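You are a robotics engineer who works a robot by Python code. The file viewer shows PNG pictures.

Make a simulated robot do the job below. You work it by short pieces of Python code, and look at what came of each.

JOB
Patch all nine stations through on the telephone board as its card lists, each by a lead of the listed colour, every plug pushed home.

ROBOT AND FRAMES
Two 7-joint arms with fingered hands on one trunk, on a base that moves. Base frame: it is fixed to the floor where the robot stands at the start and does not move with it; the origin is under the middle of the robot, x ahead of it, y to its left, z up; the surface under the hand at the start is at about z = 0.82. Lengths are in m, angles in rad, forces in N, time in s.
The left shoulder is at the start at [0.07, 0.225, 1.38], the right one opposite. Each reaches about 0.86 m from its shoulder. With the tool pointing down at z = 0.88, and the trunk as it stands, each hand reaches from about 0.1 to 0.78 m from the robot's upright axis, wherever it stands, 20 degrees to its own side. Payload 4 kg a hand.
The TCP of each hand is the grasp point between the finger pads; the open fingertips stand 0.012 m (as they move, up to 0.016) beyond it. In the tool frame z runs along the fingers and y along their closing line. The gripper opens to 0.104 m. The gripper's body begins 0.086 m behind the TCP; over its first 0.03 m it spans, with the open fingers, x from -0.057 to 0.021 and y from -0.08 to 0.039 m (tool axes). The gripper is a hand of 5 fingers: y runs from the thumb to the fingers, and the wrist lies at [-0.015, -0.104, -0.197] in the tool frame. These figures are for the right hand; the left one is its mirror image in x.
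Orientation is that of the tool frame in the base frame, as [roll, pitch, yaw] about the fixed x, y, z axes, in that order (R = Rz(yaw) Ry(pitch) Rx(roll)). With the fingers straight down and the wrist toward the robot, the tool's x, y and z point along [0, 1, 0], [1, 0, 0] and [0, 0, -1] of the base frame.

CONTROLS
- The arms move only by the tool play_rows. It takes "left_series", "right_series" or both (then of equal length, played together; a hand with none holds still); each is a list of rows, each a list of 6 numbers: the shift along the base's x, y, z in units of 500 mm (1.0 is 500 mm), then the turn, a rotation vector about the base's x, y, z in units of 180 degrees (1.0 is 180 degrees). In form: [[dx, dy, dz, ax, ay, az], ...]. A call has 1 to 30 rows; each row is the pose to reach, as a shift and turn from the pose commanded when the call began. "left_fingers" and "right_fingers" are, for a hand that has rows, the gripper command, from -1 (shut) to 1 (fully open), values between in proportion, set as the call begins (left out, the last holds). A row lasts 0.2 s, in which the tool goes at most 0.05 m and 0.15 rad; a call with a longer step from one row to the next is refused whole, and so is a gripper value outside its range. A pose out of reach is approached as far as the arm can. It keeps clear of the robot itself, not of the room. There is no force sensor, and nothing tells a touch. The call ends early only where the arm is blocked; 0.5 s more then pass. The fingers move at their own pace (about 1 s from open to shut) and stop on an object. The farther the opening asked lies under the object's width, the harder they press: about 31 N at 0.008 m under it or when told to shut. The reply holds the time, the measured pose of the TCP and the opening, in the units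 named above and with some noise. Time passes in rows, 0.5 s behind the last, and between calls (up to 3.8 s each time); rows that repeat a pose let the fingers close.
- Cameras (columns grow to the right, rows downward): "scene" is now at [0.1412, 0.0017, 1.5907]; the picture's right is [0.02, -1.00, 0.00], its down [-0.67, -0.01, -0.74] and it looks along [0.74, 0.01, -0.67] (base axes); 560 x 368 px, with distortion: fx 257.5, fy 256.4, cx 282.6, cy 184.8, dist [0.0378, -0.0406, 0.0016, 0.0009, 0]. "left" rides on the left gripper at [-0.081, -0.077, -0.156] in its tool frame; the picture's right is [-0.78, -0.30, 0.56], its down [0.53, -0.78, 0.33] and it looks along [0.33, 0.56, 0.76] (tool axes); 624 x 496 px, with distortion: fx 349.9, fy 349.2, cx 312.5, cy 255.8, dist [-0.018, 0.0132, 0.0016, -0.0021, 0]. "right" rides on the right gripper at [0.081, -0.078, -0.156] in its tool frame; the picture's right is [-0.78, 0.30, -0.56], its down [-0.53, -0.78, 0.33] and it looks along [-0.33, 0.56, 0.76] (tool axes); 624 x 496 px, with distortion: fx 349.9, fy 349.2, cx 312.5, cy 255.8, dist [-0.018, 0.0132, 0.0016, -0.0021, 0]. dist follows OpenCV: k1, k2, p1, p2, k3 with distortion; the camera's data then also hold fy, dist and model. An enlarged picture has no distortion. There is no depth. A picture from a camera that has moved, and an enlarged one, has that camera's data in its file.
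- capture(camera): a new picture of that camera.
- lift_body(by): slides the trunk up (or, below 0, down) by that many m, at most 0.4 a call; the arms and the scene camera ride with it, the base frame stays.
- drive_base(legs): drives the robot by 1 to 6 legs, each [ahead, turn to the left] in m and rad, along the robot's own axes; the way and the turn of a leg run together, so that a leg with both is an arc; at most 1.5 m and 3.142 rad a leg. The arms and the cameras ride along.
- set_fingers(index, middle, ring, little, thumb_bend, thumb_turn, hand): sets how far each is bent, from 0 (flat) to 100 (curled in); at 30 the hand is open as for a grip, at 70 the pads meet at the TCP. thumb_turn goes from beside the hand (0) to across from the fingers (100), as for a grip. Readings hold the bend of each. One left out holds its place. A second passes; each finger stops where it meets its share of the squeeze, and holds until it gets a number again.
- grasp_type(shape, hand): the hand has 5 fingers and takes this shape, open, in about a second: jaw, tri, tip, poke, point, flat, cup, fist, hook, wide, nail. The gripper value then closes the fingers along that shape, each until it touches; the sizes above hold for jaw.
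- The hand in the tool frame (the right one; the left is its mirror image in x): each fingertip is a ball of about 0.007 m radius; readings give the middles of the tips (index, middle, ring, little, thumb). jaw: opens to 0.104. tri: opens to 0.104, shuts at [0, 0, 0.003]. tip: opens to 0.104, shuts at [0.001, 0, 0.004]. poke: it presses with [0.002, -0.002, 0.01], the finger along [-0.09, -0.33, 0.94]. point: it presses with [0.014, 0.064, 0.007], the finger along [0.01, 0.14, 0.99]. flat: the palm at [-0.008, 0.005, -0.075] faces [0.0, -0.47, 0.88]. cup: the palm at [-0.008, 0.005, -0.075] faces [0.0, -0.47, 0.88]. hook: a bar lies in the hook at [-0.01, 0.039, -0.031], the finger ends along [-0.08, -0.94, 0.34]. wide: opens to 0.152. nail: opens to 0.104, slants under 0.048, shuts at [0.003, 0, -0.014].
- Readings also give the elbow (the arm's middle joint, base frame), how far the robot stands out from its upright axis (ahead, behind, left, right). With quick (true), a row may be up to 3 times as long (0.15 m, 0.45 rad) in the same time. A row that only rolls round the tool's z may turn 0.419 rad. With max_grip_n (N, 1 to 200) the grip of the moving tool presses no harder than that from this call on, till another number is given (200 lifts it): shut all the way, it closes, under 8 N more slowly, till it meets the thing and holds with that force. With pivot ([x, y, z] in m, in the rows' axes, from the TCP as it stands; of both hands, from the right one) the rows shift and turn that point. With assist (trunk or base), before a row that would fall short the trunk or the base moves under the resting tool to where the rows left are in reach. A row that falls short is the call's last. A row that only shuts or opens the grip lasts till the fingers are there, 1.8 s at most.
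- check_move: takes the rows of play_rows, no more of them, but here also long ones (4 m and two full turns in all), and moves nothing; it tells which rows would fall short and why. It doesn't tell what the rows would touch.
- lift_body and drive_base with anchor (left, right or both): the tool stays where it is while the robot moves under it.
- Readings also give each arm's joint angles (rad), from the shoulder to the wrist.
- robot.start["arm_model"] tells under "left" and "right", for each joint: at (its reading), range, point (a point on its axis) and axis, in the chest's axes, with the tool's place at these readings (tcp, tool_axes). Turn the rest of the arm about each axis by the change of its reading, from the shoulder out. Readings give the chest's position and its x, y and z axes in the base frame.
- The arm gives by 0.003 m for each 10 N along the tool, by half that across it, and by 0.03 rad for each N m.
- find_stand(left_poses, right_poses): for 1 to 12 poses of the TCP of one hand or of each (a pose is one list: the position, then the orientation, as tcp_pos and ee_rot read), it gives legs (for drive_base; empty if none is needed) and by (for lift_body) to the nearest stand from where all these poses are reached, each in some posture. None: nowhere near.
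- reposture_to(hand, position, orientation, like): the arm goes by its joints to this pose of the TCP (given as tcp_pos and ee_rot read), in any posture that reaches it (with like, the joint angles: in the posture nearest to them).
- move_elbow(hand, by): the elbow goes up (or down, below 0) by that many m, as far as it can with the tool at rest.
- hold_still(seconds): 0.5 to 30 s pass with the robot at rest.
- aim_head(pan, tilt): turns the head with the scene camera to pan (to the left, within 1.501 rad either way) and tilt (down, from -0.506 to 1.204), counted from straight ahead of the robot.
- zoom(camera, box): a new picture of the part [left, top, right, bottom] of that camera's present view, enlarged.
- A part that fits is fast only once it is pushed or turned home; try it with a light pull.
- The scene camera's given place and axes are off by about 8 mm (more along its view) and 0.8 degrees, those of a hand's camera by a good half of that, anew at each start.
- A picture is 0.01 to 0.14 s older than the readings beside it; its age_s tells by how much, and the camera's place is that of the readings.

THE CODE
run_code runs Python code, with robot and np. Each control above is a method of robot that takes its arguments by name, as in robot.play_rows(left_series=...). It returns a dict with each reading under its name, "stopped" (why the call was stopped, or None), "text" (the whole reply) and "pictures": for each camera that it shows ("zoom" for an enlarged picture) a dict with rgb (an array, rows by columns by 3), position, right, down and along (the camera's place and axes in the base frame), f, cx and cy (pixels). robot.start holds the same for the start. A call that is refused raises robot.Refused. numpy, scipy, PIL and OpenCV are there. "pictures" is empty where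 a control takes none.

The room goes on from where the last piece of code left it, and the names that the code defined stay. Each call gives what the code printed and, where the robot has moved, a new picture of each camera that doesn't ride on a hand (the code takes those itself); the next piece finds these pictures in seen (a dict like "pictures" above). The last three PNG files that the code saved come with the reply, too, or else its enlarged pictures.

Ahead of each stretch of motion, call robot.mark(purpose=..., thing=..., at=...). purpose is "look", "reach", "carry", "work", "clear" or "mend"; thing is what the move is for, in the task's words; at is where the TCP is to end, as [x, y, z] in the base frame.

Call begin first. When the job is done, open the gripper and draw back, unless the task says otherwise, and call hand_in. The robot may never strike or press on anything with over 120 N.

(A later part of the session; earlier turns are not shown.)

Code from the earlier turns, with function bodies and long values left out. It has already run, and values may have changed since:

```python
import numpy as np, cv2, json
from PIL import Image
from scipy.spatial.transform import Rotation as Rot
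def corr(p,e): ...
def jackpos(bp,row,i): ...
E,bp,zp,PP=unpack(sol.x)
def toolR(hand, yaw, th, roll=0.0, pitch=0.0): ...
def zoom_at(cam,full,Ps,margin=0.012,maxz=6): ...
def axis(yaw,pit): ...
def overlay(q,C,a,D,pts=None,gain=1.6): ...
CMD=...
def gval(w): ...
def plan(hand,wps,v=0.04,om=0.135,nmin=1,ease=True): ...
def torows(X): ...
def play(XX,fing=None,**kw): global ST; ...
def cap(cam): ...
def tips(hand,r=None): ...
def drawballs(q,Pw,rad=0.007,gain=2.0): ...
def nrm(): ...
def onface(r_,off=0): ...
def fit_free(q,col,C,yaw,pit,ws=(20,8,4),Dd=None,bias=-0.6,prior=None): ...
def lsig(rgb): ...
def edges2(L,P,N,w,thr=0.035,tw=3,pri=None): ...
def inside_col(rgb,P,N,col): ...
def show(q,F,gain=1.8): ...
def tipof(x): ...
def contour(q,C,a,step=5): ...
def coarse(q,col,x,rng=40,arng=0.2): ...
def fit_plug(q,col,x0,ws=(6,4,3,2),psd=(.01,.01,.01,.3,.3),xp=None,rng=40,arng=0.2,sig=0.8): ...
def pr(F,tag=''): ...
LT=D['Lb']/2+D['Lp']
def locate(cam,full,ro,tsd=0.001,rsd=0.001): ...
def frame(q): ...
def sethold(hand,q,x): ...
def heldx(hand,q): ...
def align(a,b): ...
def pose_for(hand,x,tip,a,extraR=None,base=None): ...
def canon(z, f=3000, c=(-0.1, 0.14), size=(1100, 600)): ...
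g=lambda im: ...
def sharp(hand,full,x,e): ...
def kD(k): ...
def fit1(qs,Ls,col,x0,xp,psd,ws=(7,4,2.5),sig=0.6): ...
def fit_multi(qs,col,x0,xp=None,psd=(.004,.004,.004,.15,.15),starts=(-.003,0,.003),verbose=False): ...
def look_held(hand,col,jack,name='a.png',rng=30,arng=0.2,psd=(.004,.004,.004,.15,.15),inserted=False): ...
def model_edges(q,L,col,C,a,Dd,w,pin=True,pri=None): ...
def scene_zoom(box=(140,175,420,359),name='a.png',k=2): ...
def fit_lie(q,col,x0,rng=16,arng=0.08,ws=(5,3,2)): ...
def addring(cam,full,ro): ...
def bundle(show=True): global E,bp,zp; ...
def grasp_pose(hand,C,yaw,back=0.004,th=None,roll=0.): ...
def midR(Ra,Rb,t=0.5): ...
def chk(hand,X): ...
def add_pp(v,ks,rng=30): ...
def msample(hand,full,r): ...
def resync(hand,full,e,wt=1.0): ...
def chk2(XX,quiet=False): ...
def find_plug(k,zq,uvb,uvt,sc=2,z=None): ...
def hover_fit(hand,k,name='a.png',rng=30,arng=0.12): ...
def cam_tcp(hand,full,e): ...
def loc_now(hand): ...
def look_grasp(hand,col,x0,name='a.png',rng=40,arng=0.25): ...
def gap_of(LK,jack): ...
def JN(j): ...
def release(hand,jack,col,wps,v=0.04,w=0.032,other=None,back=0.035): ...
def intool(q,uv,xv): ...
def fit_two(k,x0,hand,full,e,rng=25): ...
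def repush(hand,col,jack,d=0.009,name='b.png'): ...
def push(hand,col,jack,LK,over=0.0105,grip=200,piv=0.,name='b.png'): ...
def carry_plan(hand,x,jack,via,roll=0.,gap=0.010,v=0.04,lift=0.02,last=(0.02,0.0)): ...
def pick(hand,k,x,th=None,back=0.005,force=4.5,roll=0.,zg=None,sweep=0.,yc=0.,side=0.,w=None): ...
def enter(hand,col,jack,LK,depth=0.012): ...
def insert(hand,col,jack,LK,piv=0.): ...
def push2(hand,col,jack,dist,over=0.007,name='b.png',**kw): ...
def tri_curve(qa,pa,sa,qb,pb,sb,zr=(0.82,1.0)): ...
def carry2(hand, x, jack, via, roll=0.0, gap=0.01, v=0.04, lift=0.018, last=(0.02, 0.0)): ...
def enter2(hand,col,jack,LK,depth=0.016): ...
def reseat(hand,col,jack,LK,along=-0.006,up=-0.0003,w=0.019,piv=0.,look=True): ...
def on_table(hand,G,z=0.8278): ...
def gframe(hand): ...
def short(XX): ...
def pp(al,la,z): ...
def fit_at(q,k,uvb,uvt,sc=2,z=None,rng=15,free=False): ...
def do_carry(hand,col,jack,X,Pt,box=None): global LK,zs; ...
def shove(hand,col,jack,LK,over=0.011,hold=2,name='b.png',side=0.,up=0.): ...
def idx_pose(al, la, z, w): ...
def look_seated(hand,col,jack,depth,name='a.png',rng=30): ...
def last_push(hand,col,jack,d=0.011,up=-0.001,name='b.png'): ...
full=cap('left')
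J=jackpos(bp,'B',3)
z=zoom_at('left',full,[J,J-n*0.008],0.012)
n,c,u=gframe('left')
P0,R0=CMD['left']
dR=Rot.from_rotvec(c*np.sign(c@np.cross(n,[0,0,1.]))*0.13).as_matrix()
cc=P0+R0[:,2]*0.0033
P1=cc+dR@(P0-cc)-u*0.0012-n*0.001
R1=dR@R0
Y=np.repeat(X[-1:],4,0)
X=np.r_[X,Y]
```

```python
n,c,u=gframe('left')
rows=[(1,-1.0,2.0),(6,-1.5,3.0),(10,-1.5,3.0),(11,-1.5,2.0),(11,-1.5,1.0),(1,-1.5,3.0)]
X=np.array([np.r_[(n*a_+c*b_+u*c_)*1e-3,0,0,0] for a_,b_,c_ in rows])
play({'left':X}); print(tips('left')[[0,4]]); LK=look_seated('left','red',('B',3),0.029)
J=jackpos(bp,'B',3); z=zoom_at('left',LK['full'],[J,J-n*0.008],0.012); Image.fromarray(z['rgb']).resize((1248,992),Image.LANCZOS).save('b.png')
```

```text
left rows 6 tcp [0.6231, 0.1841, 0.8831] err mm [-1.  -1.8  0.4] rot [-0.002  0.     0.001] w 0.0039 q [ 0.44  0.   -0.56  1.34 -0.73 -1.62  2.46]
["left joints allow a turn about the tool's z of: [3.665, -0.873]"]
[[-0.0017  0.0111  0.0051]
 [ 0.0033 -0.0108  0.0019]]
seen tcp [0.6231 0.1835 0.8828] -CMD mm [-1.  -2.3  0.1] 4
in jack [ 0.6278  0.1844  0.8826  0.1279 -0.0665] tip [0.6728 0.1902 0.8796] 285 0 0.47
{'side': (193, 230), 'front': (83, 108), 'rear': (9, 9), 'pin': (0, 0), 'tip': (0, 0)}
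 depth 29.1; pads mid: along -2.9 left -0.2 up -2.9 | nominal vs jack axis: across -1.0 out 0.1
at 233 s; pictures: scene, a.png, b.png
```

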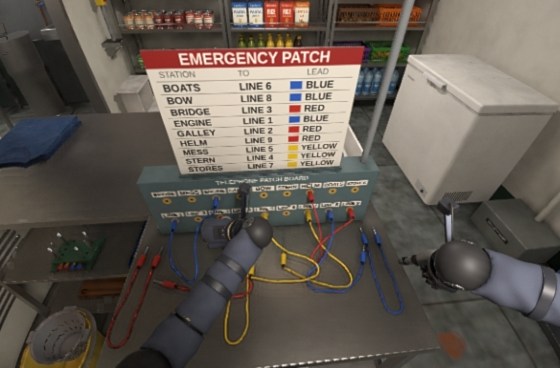

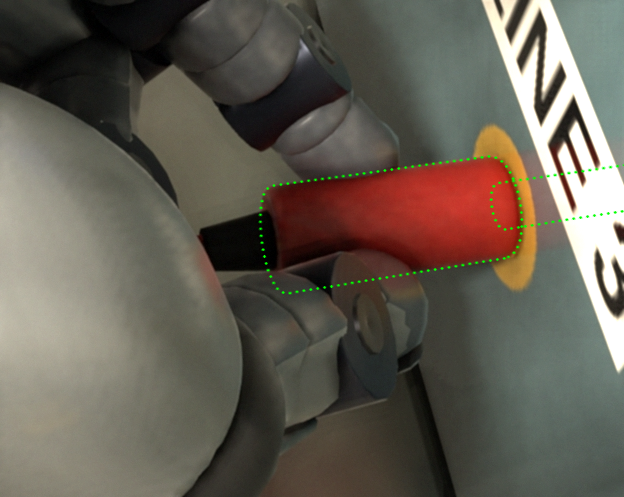

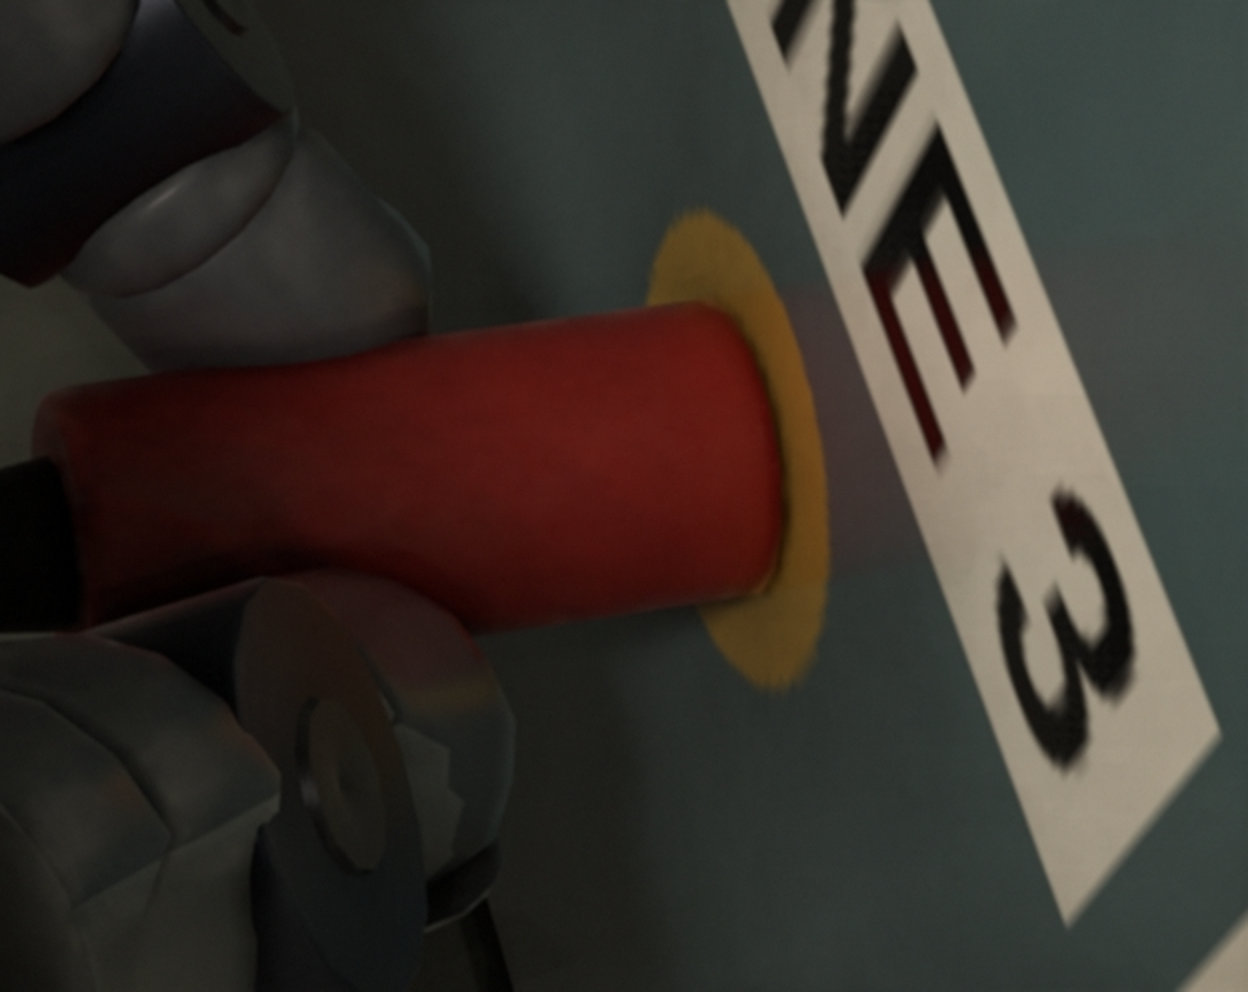

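```python
def depth_tight(hand,col,jack,name=None,full=None,e=None):
    if full is None: full,e=loc_now(hand)
    n=nrm(); J=jackpos(bp,*jack); x0=np.r_[J+n*(0.0295-LT),bp[3],0]
    qs=sharp(hand,full,x0,e); F=fit_multi(qs,col,x0,xp=x0,starts=(0,),psd=(.01,.0003,.0002,.004,.004))
    d=(tipof(F['x'])-J)@n; print(jack,'depth %.2f'%(d*1e3),F['x'],F['parts'])
    if name:
        q=corr(zoom_at(hand,full,[J,J-n*0.03],0.008),E[hand]+e); Image.fromarray(overlay(q,F['x'][:3],axis(*F['x'][3:5]),F['D'],None,1.8)).resize((1248,992),Image.LANCZOS).save(name)
    return d
depth_tight('left','red',('B',3),'a.png')
```

```text
seen tcp [0.6231 0.1835 0.8828] -CMD mm [-1.  -2.4  0. ] 4
('B', 3) depth 30.07 [ 0.6285  0.1855  0.8805  0.0972 -0.0033] {'side': (216, 236), 'front': (74, 103), 'rear': (4, 5), 'pin': (0, 0), 'tip': (0, 0)}
at 233 s; pictures: a.png
```

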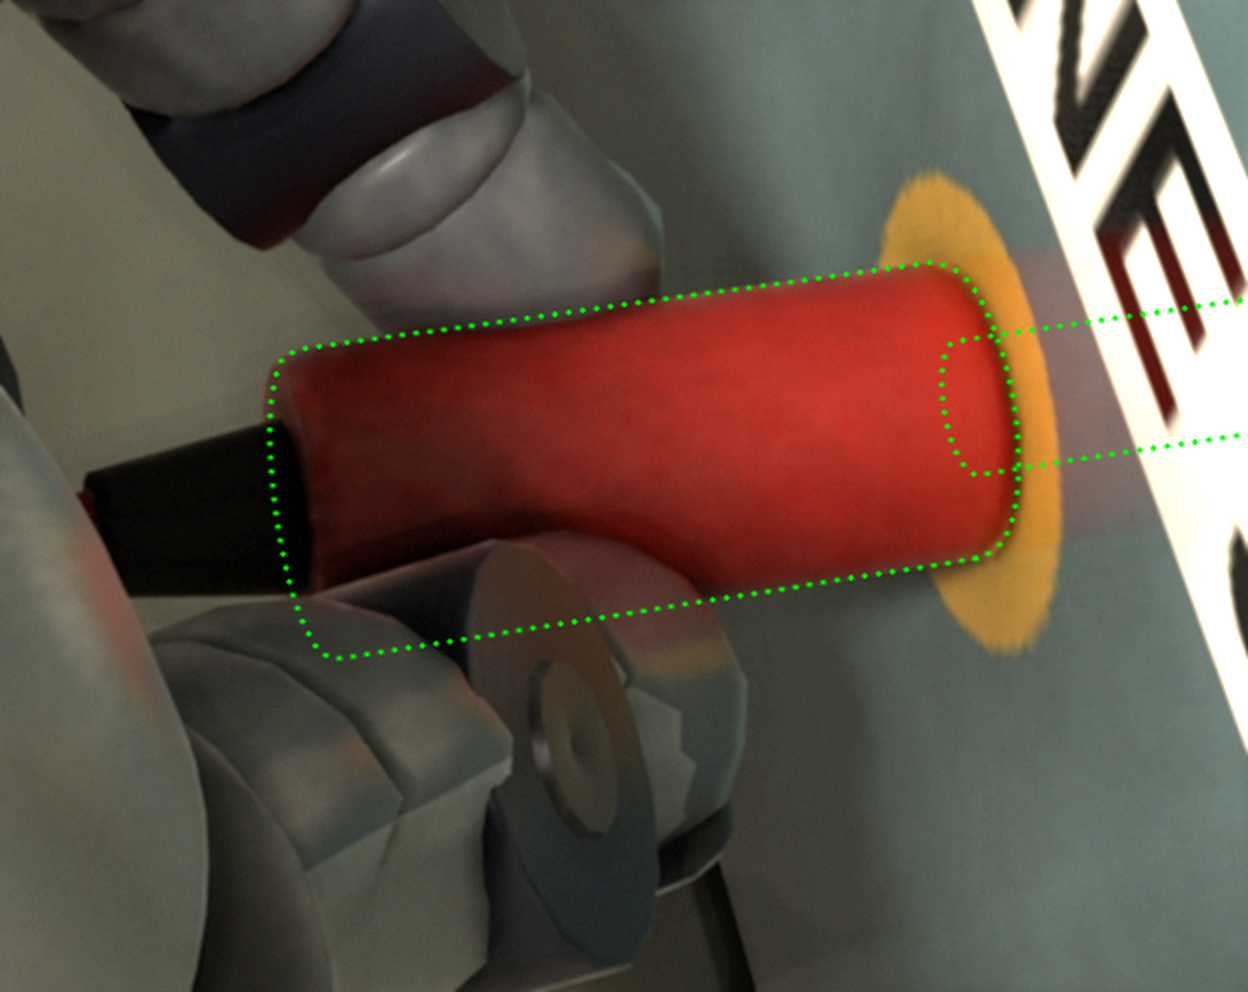

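```python
zs=scene_zoom((120,240,240,319),'a.png',2)
```

```text
at 233 s; pictures: a.png
```

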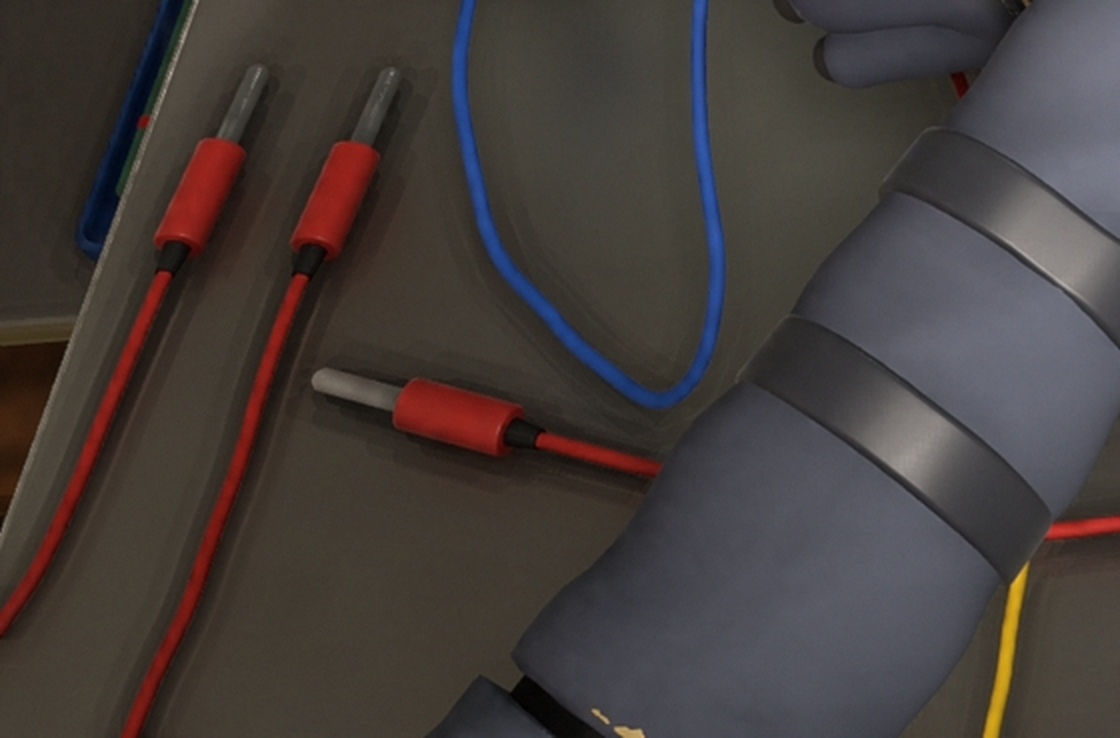

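```python
find_plug('r3',zs,(458,417),(315,378))
P0,R0=CMD['left']
def try_pick(hand,k,pre,yaw,th,roll=0.,back=0.005):
    P0,R0=CMD[hand]; Pg,Rg=grasp_pose(hand,PP[k],yaw,back=back,th=np.radians(th),roll=roll)
    wps=[(P0-R0[:,2]*0.035,R0)]+[(np.array(p),midR(R0,Rg,t)) for p,t in pre]+[(Pg+[0,0,0.03],Rg),(Pg,Rg)]
    X=plan(hand,wps); return len(X),short({hand:X})
pre=[([0.54,0.16,0.915],0.1),([0.45,0.18,0.915],0.4)]
for yaw in (0.9,1.05,1.2,1.3):
    for th in (10,20,30,40):
        print(yaw,th,try_pick('left','r3',pre,yaw,th))
```

```text
r3 [ 0.4615  0.2954  0.8274  1.3245 -0.    ] {'side': (42, 44), 'front': (13, 13), 'rear': (6, 6), 'pin': (30, 30), 'tip': (7, 7)}
0.9 10 (12, "fall short: row 6, 7, 8, 9, 10, 11, 12 (row 6: the arm would meet the robot's body; short by 0.017 m and 0.087 rad; another posture of the arm reaches")
0.9 20 (11, "fall short: row 6, 7, 8, 9, 10, 11 (row 6: the arm would meet the robot's body; short by 0.013 m and 0.087 rad; another posture of the arm reaches the")
0.9 30 (11, "fall short: row 6, 7, 8, 9, 10 (row 6: the arm would meet the robot's body; short by 0.004 m and 0.017 rad; another posture of the arm reaches the las")
0.9 40 (11, "fall short: row 7, 8, 9 (row 7: the arm would meet the robot's body; short by 0.005 m and 0.017 rad; another posture of the arm reaches the last pose;")
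1.05 10 (12, "fall short: row 5, 6, 7, 8, 9, 10, 11, 12 (row 5: the arm would meet the robot's body; short by 0.011 m and 0.035 rad; another posture of the arm reac")
1.05 20 (12, "fall short: row 6, 7, 8, 9, 10, 11, 12 (row 6: the arm would meet the robot's body; short by 0.018 m and 0.105 rad; another posture of the arm reaches")
1.05 30 (12, "fall short: row 6, 7, 8, 9, 10, 11, 12 (row 6: the arm would meet the robot's body; short by 0.012 m and 0.07 rad; another posture of the arm reaches ")
1.05 40 (12, "fall short: row 7, 8, 9, 10, 11, 12 (row 7: the arm would meet the robot's body; short by 0.019 m and 0.14 rad; another posture of the arm reaches the")
1.2 10 (13, "fall short: row 5, 6, 7, 8, 9, 10, 11, 12, 13 (row 5: the arm would meet the robot's body; short by 0.014 m and 0.052 rad; another posture of the arm ")
1.2 20 (13, "fall short: row 6, 7, 8, 9, 10, 11, 12, 13 (row 6: the arm would meet the robot's body; short by 0.025 m and 0.14 rad; another posture of the arm reac")
1.2 30 (12, "fall short: row 5, 6, 7, 8, 9, 10, 11, 12 (row 5: the arm would meet the robot's body; short by 0.007 m and 0.017 rad; another posture of the arm reac")
1.2 40 (12, "fall short: row 6, 7, 8, 9, 10, 11, 12 (row 6: the arm would meet the robot's body; short by 0.016 m and 0.122 rad; another posture of the arm reaches")
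1.3 10 (14, "fall short: row 5, 6, 7, 8, 9, 10, 11, 12, 13, 14 (row 5: the arm would meet the robot's body; short by 0.012 m and 0.035 rad; another posture of the ")
1.3 20 (13, "fall short: row 5, 6, 7, 8, 9, 10, 11, 12, 13 (row 5: the arm would meet the robot's body; short by 0.015 m and 0.052 rad; another posture of the arm ")
1.3 30 (13, "fall short: row 5, 6, 7, 8, 9, 10, 11, 12, 13 (row 5: the arm would meet the robot's body; short by 0.008 m and 0.017 rad; another posture of the arm ")
1.3 40 (13, "fall short: row 6, 7, 8, 9, 10, 11, 12, 13 (row 6: the arm would meet the robot's body; short by 0.021 m and 0.122 rad; another posture of the arm rea")
at 233 s; pictures: scene, 1168_zoom.png
```

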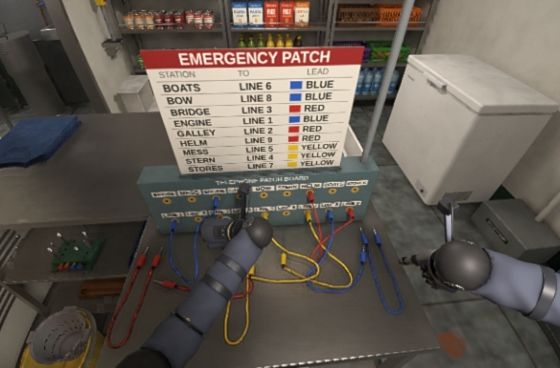

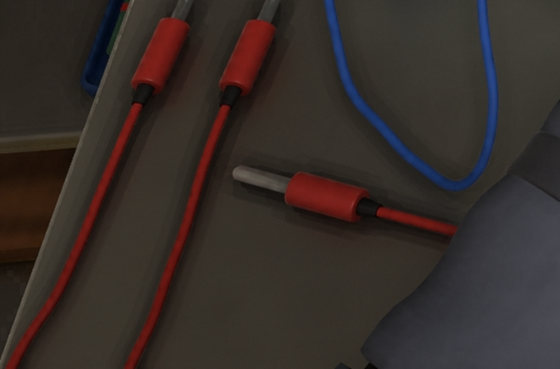

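```python
pre=[([0.54,0.16,0.915],0.0),([0.45,0.19,0.915],0.1),([0.445,0.28,0.895],0.5)]
for yaw in (0.9,1.05,1.2,1.32):
    for th in (22,30,38):
        print(yaw,th,try_pick('left','r3',pre,yaw,th))
```

```text
0.9 22 (13, "fall short: row 11, 12, 13 (row 11: the arm would meet the robot's body; short by 0.009 m and 0.122 rad; another posture of the arm reaches the last p")
0.9 30 (13, "fall short: row 12 (row 12: the arm would meet the robot's body; short by 0.031 m and 0.087 rad; another posture of the arm reaches the last pose; wit")
0.9 38 (13, 'OK')
1.05 22 (14, "fall short: row 11, 12, 13, 14 (row 11: the arm would meet the robot's body; short by 0.007 m and 0.14 rad; another posture of the arm reaches the las")
1.05 30 (13, "fall short: row 11, 12, 13 (row 11: the arm would meet the robot's body; short by 0.011 m and 0.175 rad; another posture of the arm reaches the last p")
1.05 38 (13, "fall short: row 11, 12, 13 (row 11: the arm would meet the robot's body; short by 0.007 m and 0.105 rad; another posture of the arm reaches the last p")
1.2 22 (15, "fall short: row 11, 12, 13, 14, 15 (row 11: the arm would meet the robot's body; short by 0.006 m and 0.14 rad; another posture of the arm reaches the")
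1.2 30 (14, "fall short: row 10, 11, 12, 13, 14 (row 10: the arm would meet the robot's body; short by 0.002 m and 0.052 rad; another posture of the arm reaches th")
1.2 38 (14, "fall short: row 11, 12, 13, 14 (row 11: the arm would meet the robot's body; short by 0.006 m and 0.14 rad; another posture of the arm reaches the las")
1.32 22 (15, "fall short: row 10, 11, 12, 13, 14, 15 (row 10: the arm would meet the robot's body; short by 0.005 m and 0.105 rad; another posture of the arm reache")
1.32 30 (15, "fall short: row 11, 12, 13, 14, 15 (row 11: the arm would meet the robot's body; short by 0.007 m and 0.175 rad; another posture of the arm reaches th")
1.32 38 (15, "fall short: row 11, 12, 13, 14, 15 (row 11: the arm would meet the robot's body; short by 0.005 m and 0.122 rad; another posture of the arm reaches th")
at 233 s; pictures: scene
```

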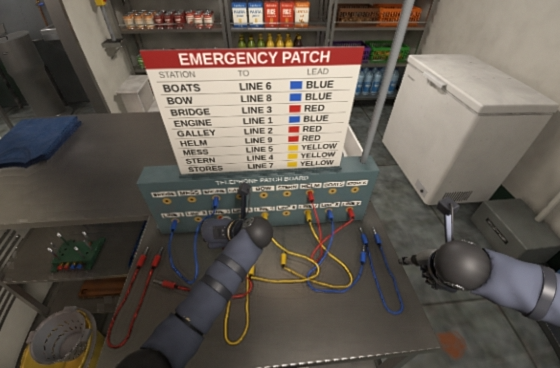

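```python
P0,R0=CMD['left']; thg=np.radians(38)
Pg,Rg=grasp_pose('left',PP['r3'],0.86,back=0.003,th=thg)
wps=[([0.54,0.16,0.912],R0),([0.44,0.17,0.915],midR(R0,Rg,0.1)),([0.425,0.27,0.895],midR(R0,Rg,0.5)),(Pg+[-0.008,-0.002,0.022],Rg)]
print(short({'left':plan('left',[(P0-R0[:,2]*0.035,R0)]+wps+[(Pg,Rg)])}))
r=release('left',('B',3),'red',wps,w=0.028)
if r:
    H=hover_fit('left','r3',name='a.png'); Image.fromarray(H['full']['rgb']).resize((1248,992)).save('b.png')
```

```text
OK
OK
left rows 13 tcp [0.4493, 0.2872, 0.8544] err mm [ 0.  -2.8 -0.1] rot [ 0.001 -0.002  0.002] w 0.0288 q [ 0.16 -0.08 -0.24  1.59 -0.95 -2.02  2.6 ]
["left joints allow a turn about the tool's z of: [6.283, -0.175]"]
rings [] e [0. 0. 0. 0. 0. 0.] res 0.0
lying [ 0.4621  0.2961  0.8274  1.3268 -0.    ] {'side': (67, 67), 'front': (15, 31), 'rear': (0, 0), 'pin': (84, 84), 'tip': (15, 15)} moved [ 0.0006  0.0008 -0.      0.0023 -0.    ]
free [ 0.4621  0.2959  0.8278  1.3276 -0.0035] tip [0.4731 0.3401 0.8277] 77 99 0.29
true-CMD mm [-0.4 -0.1 -0.1]
at 236 s; pictures: scene, a.png, b.png
```

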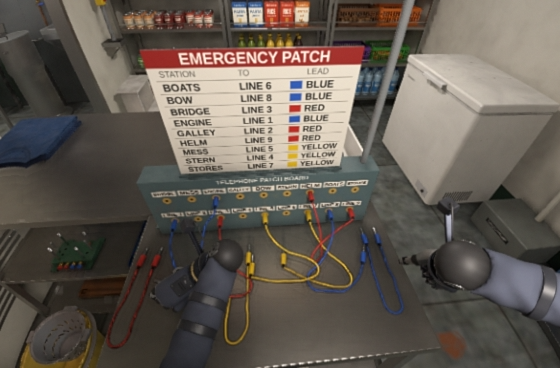

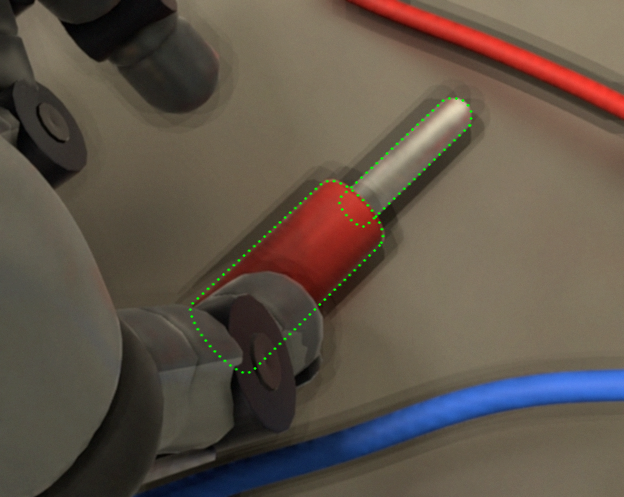

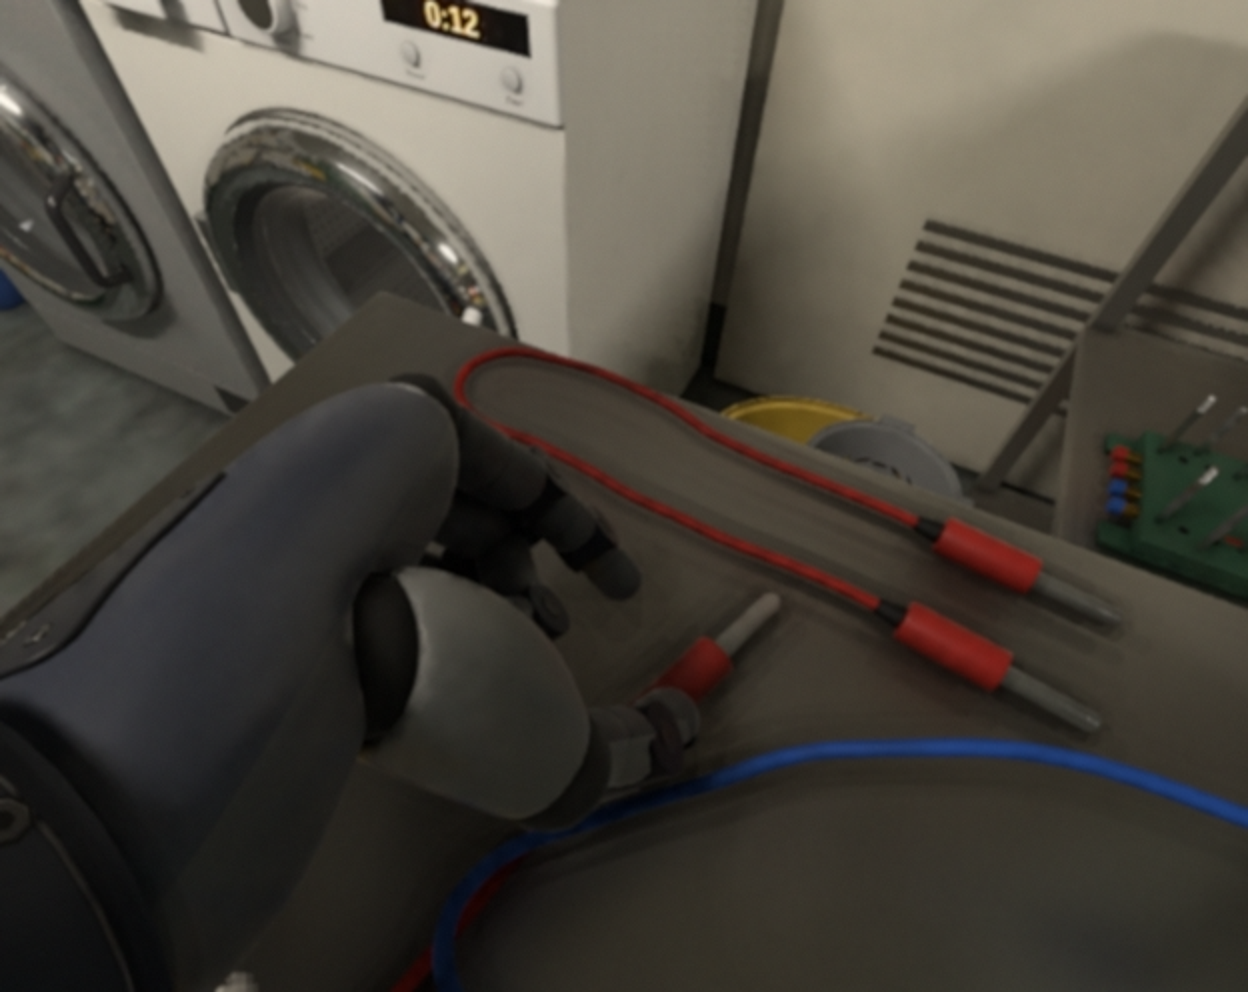

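```python
x=H['F']['x'].copy(); x[:3]-=axis(x[3],0)*0.003
Pg,Rg=grasp_pose('left',x[:2],0.88,back=0.0,th=thg)
X=plan('left',[(Pg+[0,0,0.010],Rg),(Pg,Rg)],v=0.012)
if chk2({'left':X}):
    robot.mark(purpose='reach',thing='red plug for BRIDGE',at=Pg.tolist())
    play({'left':X}); r=play({'left':np.zeros((4,6))},{'left':-1},max_grip_n=4.5); print(tips('left')[[0,4]])
    x0=H['F']['x'].copy(); x0[3]=1.1
    G=look_grasp('left','red',x0,rng=50,arng=0.4)
    Image.fromarray(G['full']['rgb']).resize((1248,992)).save('b.png')
```

```text
OK
left rows 4 tcp [0.4592, 0.2909, 0.8328] err mm [ 0.1 -1.2  0.3] rot [ 0.003  0.002 -0.005] w 0.0287 q [ 0.21 -0.04 -0.27  1.48 -0.86 -2.01  2.7 ]
["left joints allow a turn about the tool's z of: [6.283, -0.349]"]
left rows 4 tcp [0.4589, 0.2909, 0.833] err mm [-0.2 -1.2  0.5] rot [ 0.002  0.001 -0.005] w 0.0054 q [ 0.21 -0.04 -0.27  1.48 -0.86 -2.01  2.69]
["left joints allow a turn about the tool's z of: [6.283, -0.349]"]
[[-0.001   0.0107  0.0043]
 [-0.0013 -0.0144  0.0045]]
seen tcp [0.4596 0.2919 0.8333] -CMD mm [ 0.5 -0.2  0.8] 0
grasp [ 0.4633  0.2957  0.8298  1.1476 -0.021 ] tip [0.482  0.3371 0.8289] 282 319 0.24
 k 0.985 {'side': (218, 228), 'front': (54, 101), 'rear': (10, 10), 'pin': (292, 292), 'tip': (27, 27)} moved [ 0.0013 -0.0005  0.0024  0.0476 -0.021 ]
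 pads mid: along -2.0 above axis 0.7 mm
at 239 s; pictures: scene, a.png, b.png
```

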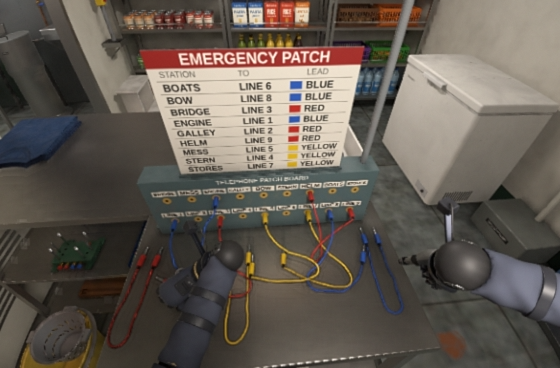

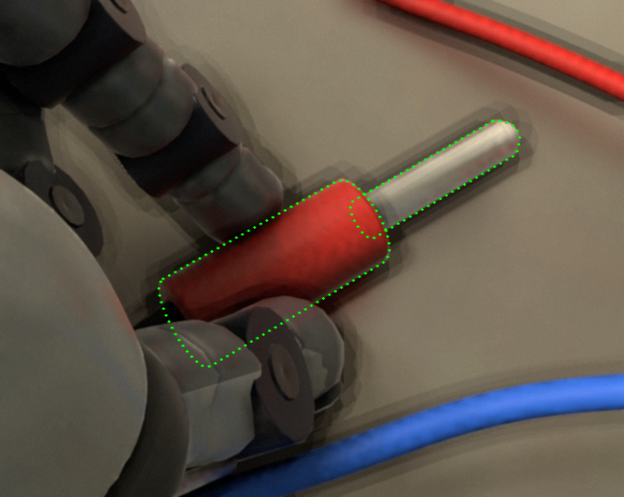

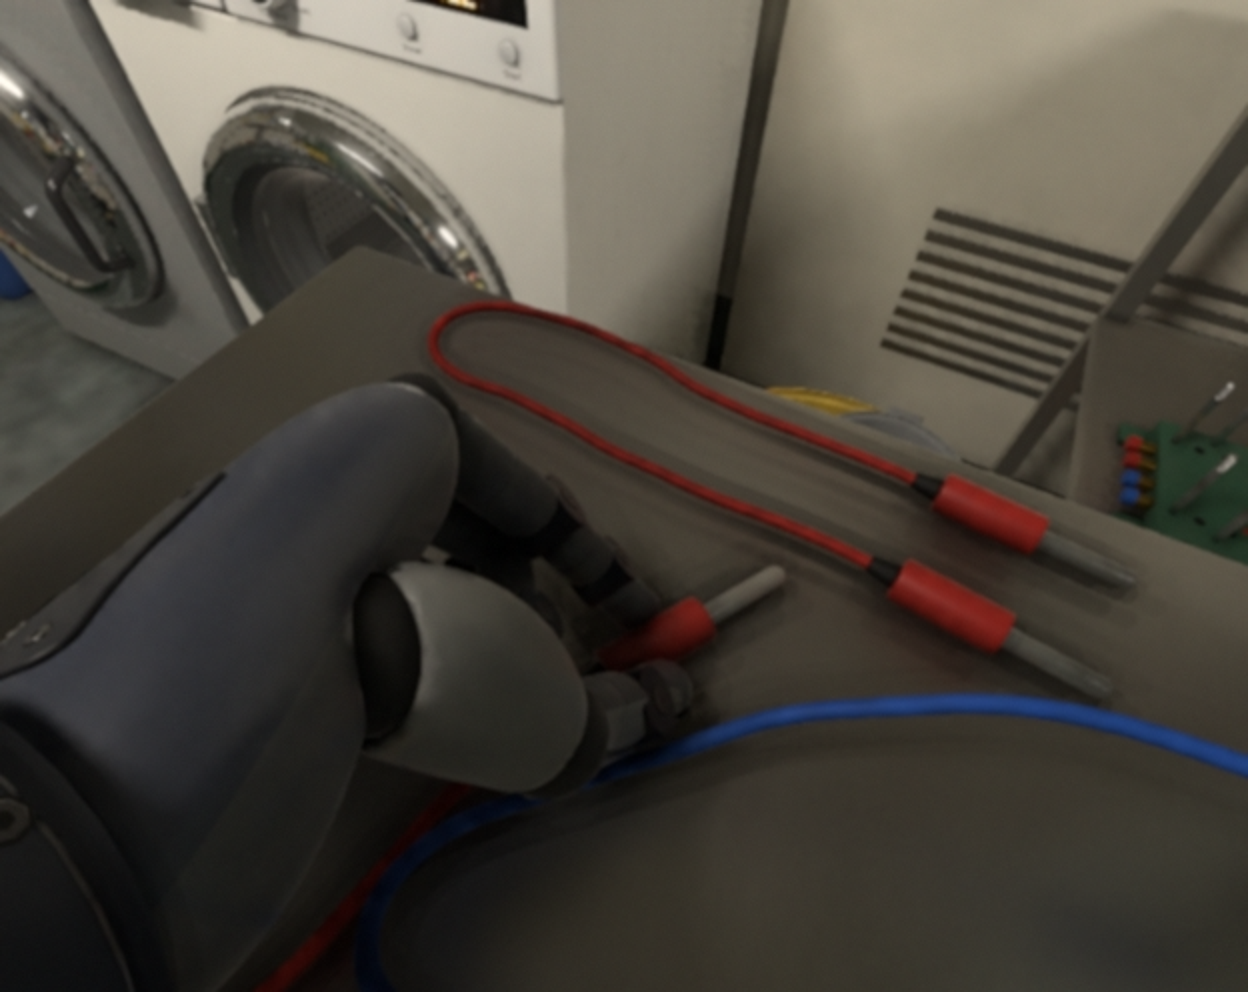

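```python
xg=on_table('left',G); xg[3]-=0.08
X,Pt=carry2('left',xg,('T',1),[([0.452,0.31,0.885],0.65,38,0),([0.47,0.325,0.935],0.2,38,0),([0.52,0.318,0.966],-0.05,38,0)],roll=0.0,v=0.035,gap=0.013,last=(0.012,0.0))
do_carry('left','red',('T',1),X,Pt,box=(110,170,330,315))
```

```text
11 [0.566  0.3126 0.97  ]
OK
left rows 11 tcp [0.5672, 0.3106, 0.9682] err mm [ 1.2 -2.  -1.8] rot [0.002 0.004 0.003] w 0.0044 q [ 0.24  0.3  -0.25  1.95 -0.42 -1.64  1.86]
["left joints allow a turn about the tool's z of: [6.283, -1.222]"]
rings ['T1', 'T2', 'B2'] e [ 0.0001  0.0015  0.0003  0.0005  0.0004 -0.0009] res 0.3
held [0.5717 0.3099 0.9623 0.0771 0.021 ] tip [0.617  0.3134 0.9632] 256 267 0.23
 k 0.987 {'side': (189, 208), 'front': (63, 106), 'rear': (4, 7), 'pin': (247, 274), 'tip': (20, 20)} change in hand [-0.0003 -0.001  -0.0001 -0.1165  0.0268]
 tip-jack mm: along -13.5 left -3.3 up -2.1 | yaw err -0.028 pitch 0.021
at 241 s; pictures: scene, a.png, b.png, c.png
```

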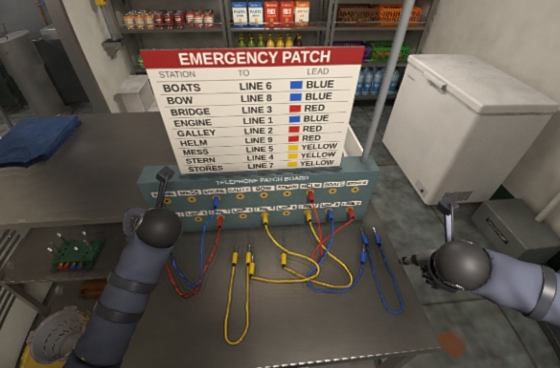

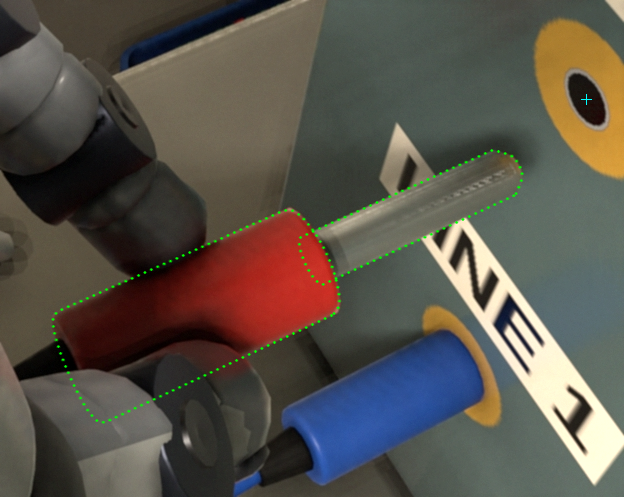

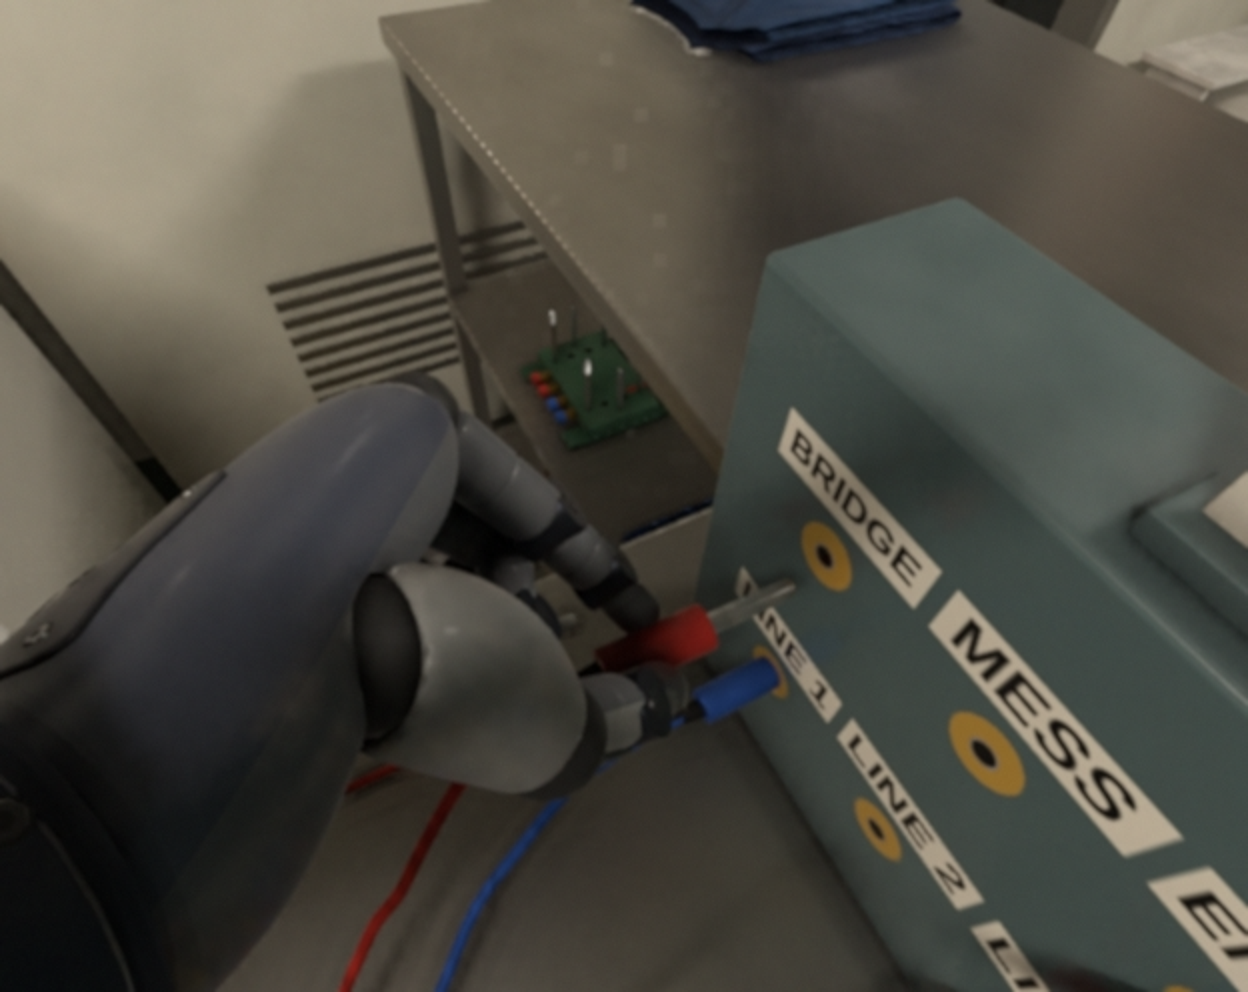

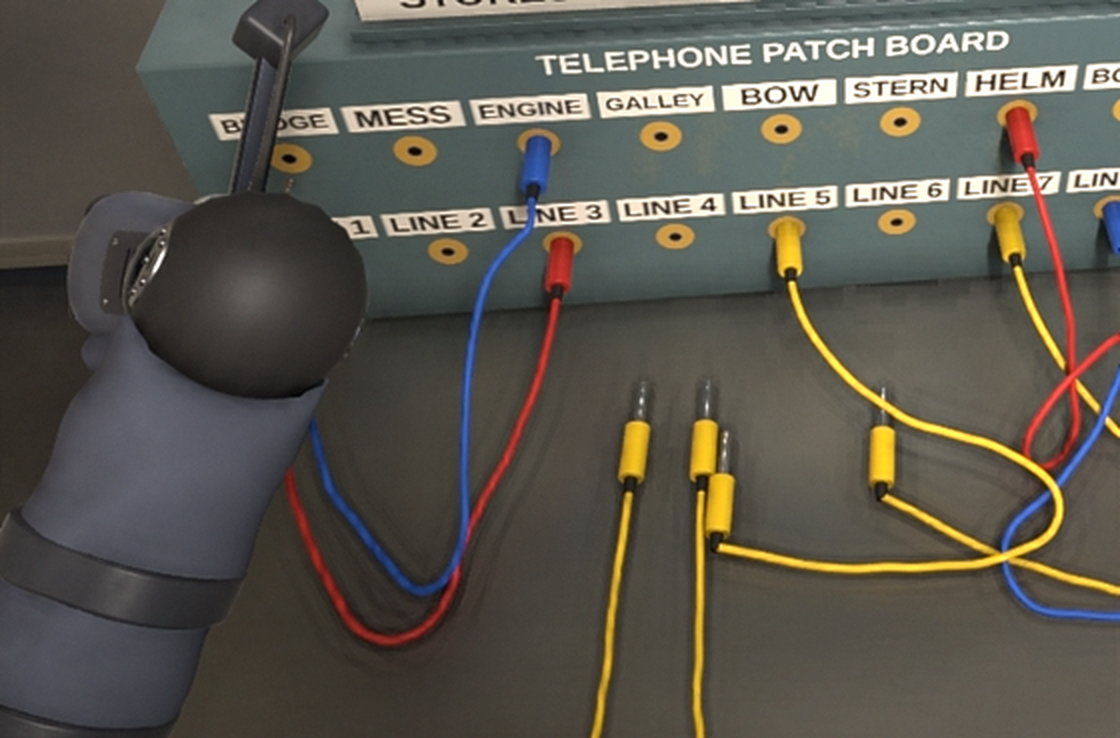

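```python
def reseat2(hand,col,jack,LK,th=32,roll=0.,along=-0.007,out=-0.001,across=0.0013,w=0.021):
    n=nrm(); J=jackpos(bp,*jack); P0,R0_=CMD[hand]; off=LK['tcp']-P0; off-=n*(off@n)*0.5
    R1=toolR(hand,bp[3],np.radians(th),roll); c=R1[:,1]; u=np.cross(n,c); u*=np.sign(u[2])
    pad=J+n*(gap_of(LK,jack)-LT+along)+c*across+u*out; P1=pad-R1[:,2]*0.0033-off
    X=plan(hand,[(P1,R1)],v=0.01,om=0.08); X=np.r_[np.zeros((1,6)),X]
    if not chk2({hand:X}): return LK
    play({hand:X},{hand:gval(w)})
    return look_seated(hand,col,jack,gap_of(LK,jack))
def shove(hand,col,jack,LK,over=0.0115,hold=2,name='b.png',side=0.,up=0.0005):
    n,c,u=gframe(hand); P0,R0_=CMD[hand]; dist=0.030-gap_of(LK,jack)+over
    X=plan(hand,[(P0+n*dist+c*side+u*up,R0_)],v=0.009)
    X=np.r_[np.zeros((hold,6)),X,X[-1:]+np.r_[u*0.001,0,0,0],X[-1:]-np.r_[n*(over-0.002),0,0,0]]
    if not chk2({hand:X}): return LK
    r=play({hand:X},{hand:-1},max_grip_n=200); print(tips(hand)[[0,4]])
    L=look_seated(hand,col,jack,0.029,name)
    if gap_of(L,jack)>0.026: L['tight']=depth_tight(hand,col,jack,None,L['full'],L['e'])
    return L
LK=enter2('left','red',('T',1),LK,depth=0.013)
if gap_of(LK,('T',1))>0.008:
    LK=reseat2('left','red',('T',1),LK,th=34)
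    print(tips('left')[[0,4]])
```

```text
left rows 5 tcp [0.591, 0.3163, 0.9727] err mm [-1.2 -0.9 -0.5] rot [ 0.003 -0.003 -0.001] w 0.0044 q [ 0.33  0.27 -0.25  1.85 -0.42 -1.64  1.84]
["left joints allow a turn about the tool's z of: [6.283, -1.571]"]
seen tcp [0.5908 0.316  0.9721] -CMD mm [-1.4 -1.3 -1. ] 2
in jack [0.5957 0.3151 0.966  0.0796 0.0073] tip [0.6411 0.3187 0.9664] 255 159 0.32
{'side': (167, 190), 'front': (83, 103), 'rear': (5, 8), 'pin': (159, 167), 'tip': (0, 0)}
 depth 11.0; pads mid: along -2.9 left -1.3 up 2.9 | nominal vs jack axis: across 1.6 out 4.2
OK
left rows 5 tcp [0.5882, 0.3144, 0.9676] err mm [ 0.8 -1.7 -0.5] rot [-0.001 -0.003  0.002] w 0.0185 q [ 0.39  0.21 -0.28  1.77 -0.52 -1.78  1.92]
["left joints allow a turn about the tool's z of: [2.443, -1.396]"]
seen tcp [0.5872 0.3137 0.9674] -CMD mm [-0.3 -2.3 -0.7] 3
in jack [0.5953 0.3147 0.964  0.099  0.0445] tip [0.6405 0.3192 0.966 ] 401 169 0.29
{'side': (267, 341), 'front': (94, 109), 'rear': (40, 51), 'pin': (169, 169), 'tip': (0, 0)}
 depth 10.5; pads mid: along -5.9 left -0.9 up 0.4 | nominal vs jack axis: across 0.2 out -0.6
[[-0.0007  0.0171  0.0038]
 [ 0.0003 -0.0186  0.0038]]
at 245 s; pictures: scene, a.png
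```

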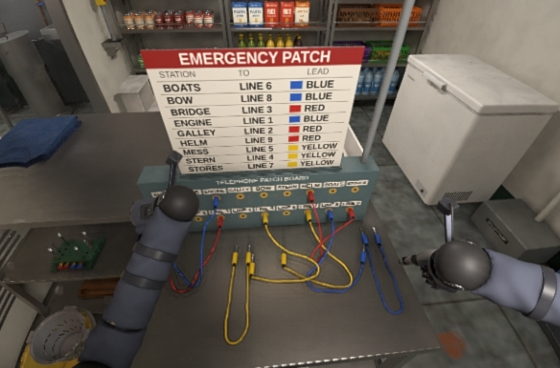

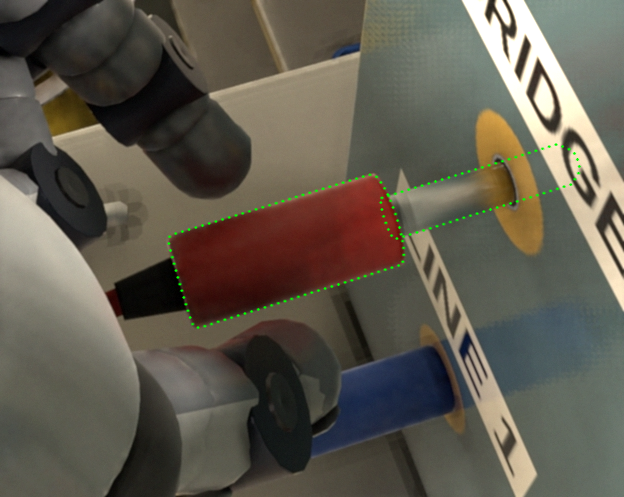

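```python
LK=shove('left','red',('T',1),LK,side=0.0005)
```

```text
OK
left rows 9 tcp [0.6037, 0.3163, 0.9707] err mm [-5.1 -2.5  2.1] rot [0.    0.002 0.011] w 0.0067 q [ 0.44  0.19 -0.27  1.69 -0.52 -1.76  1.92]
["left joints allow a turn about the tool's z of: [2.443, -3.142]"]
[[-0.0011  0.0092  0.0032]
 [ 0.0127 -0.0098  0.0008]]
seen tcp [0.6035 0.3158 0.972 ] -CMD mm [-5.3 -3.   3.4] 3
in jack [0.5967 0.3178 0.9639 0.0226 0.0448] tip [0.6421 0.3188 0.9659] 234 159 0.24
{'side': (126, 150), 'front': (102, 106), 'rear': (6, 9), 'pin': (159, 175), 'tip': (0, 0)}
 depth 12.1; pads mid: along 2.9 left -3.0 up 3.2 | nominal vs jack axis: across 0.5 out 4.0
at 248 s; pictures: scene, b.png
```

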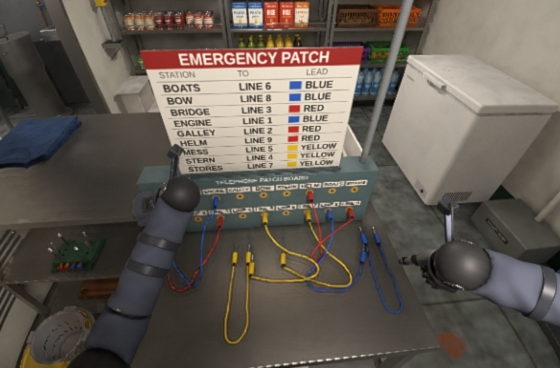

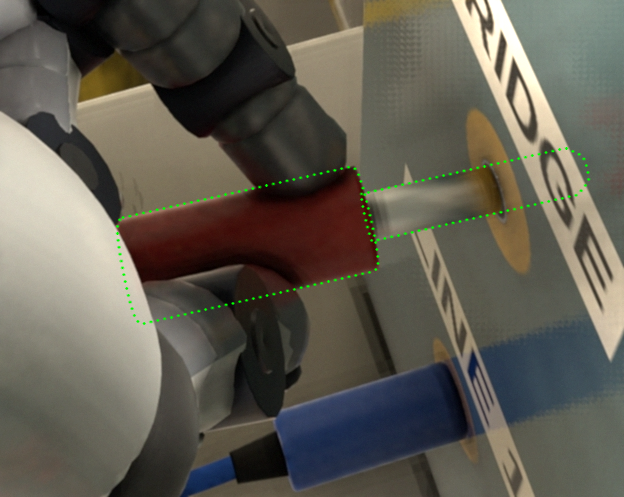

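```python
def regrip(hand,col,jack,depth,off,th=34,roll=0.,along=-0.007,out=-0.001,across=0.0005,w=0.026):
    n=nrm(); J=jackpos(bp,*jack); R1=toolR(hand,bp[3],np.radians(th),roll); c=R1[:,1]; u=np.cross(n,c); u*=np.sign(u[2])
    P1=J+n*(depth-LT+along)+c*across+u*out-R1[:,2]*0.0033-np.array(off)
    X=plan(hand,[(P1,R1)],v=0.012,om=0.08); X=np.r_[X[:1]*0.4,X]
    robot.mark(purpose='mend',thing='%s plug in %s'%(col,JN(jack)),at=P1.tolist())
    play({hand:X},{hand:gval(w)}); L=look_seated(hand,col,jack,depth); print(tips(hand)[[0,4]]); return L
LK=regrip('left','red',('T',1),0.012,[0.0003,-0.0018,-0.0007])
```

```text
left rows 4 tcp [0.5892, 0.3143, 0.9651] err mm [ 1.6 -1.7 -2.7] rot [ 0.002 -0.002 -0.002] w 0.029 q [ 0.39  0.2  -0.27  1.77 -0.52 -1.77  1.91]
["left joints allow a turn about the tool's z of: [2.443, -1.396]"]
seen tcp [0.5883 0.3142 0.9672] -CMD mm [ 0.7 -1.8 -0.6] 3
in jack [0.5965 0.315  0.9646 0.0871 0.0504] tip [0.6418 0.319  0.9669] 391 142 0.42
{'side': (272, 324), 'front': (82, 102), 'rear': (37, 51), 'pin': (142, 143), 'tip': (0, 0)}
 depth 11.8; pads mid: along -7.4 left -0.4 up -0.1 | nominal vs jack axis: across 0.5 out -0.9
[[ 0.      0.0207  0.0027]
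 [ 0.0015 -0.0216  0.0027]]
at 249 s; pictures: scene, a.png
```

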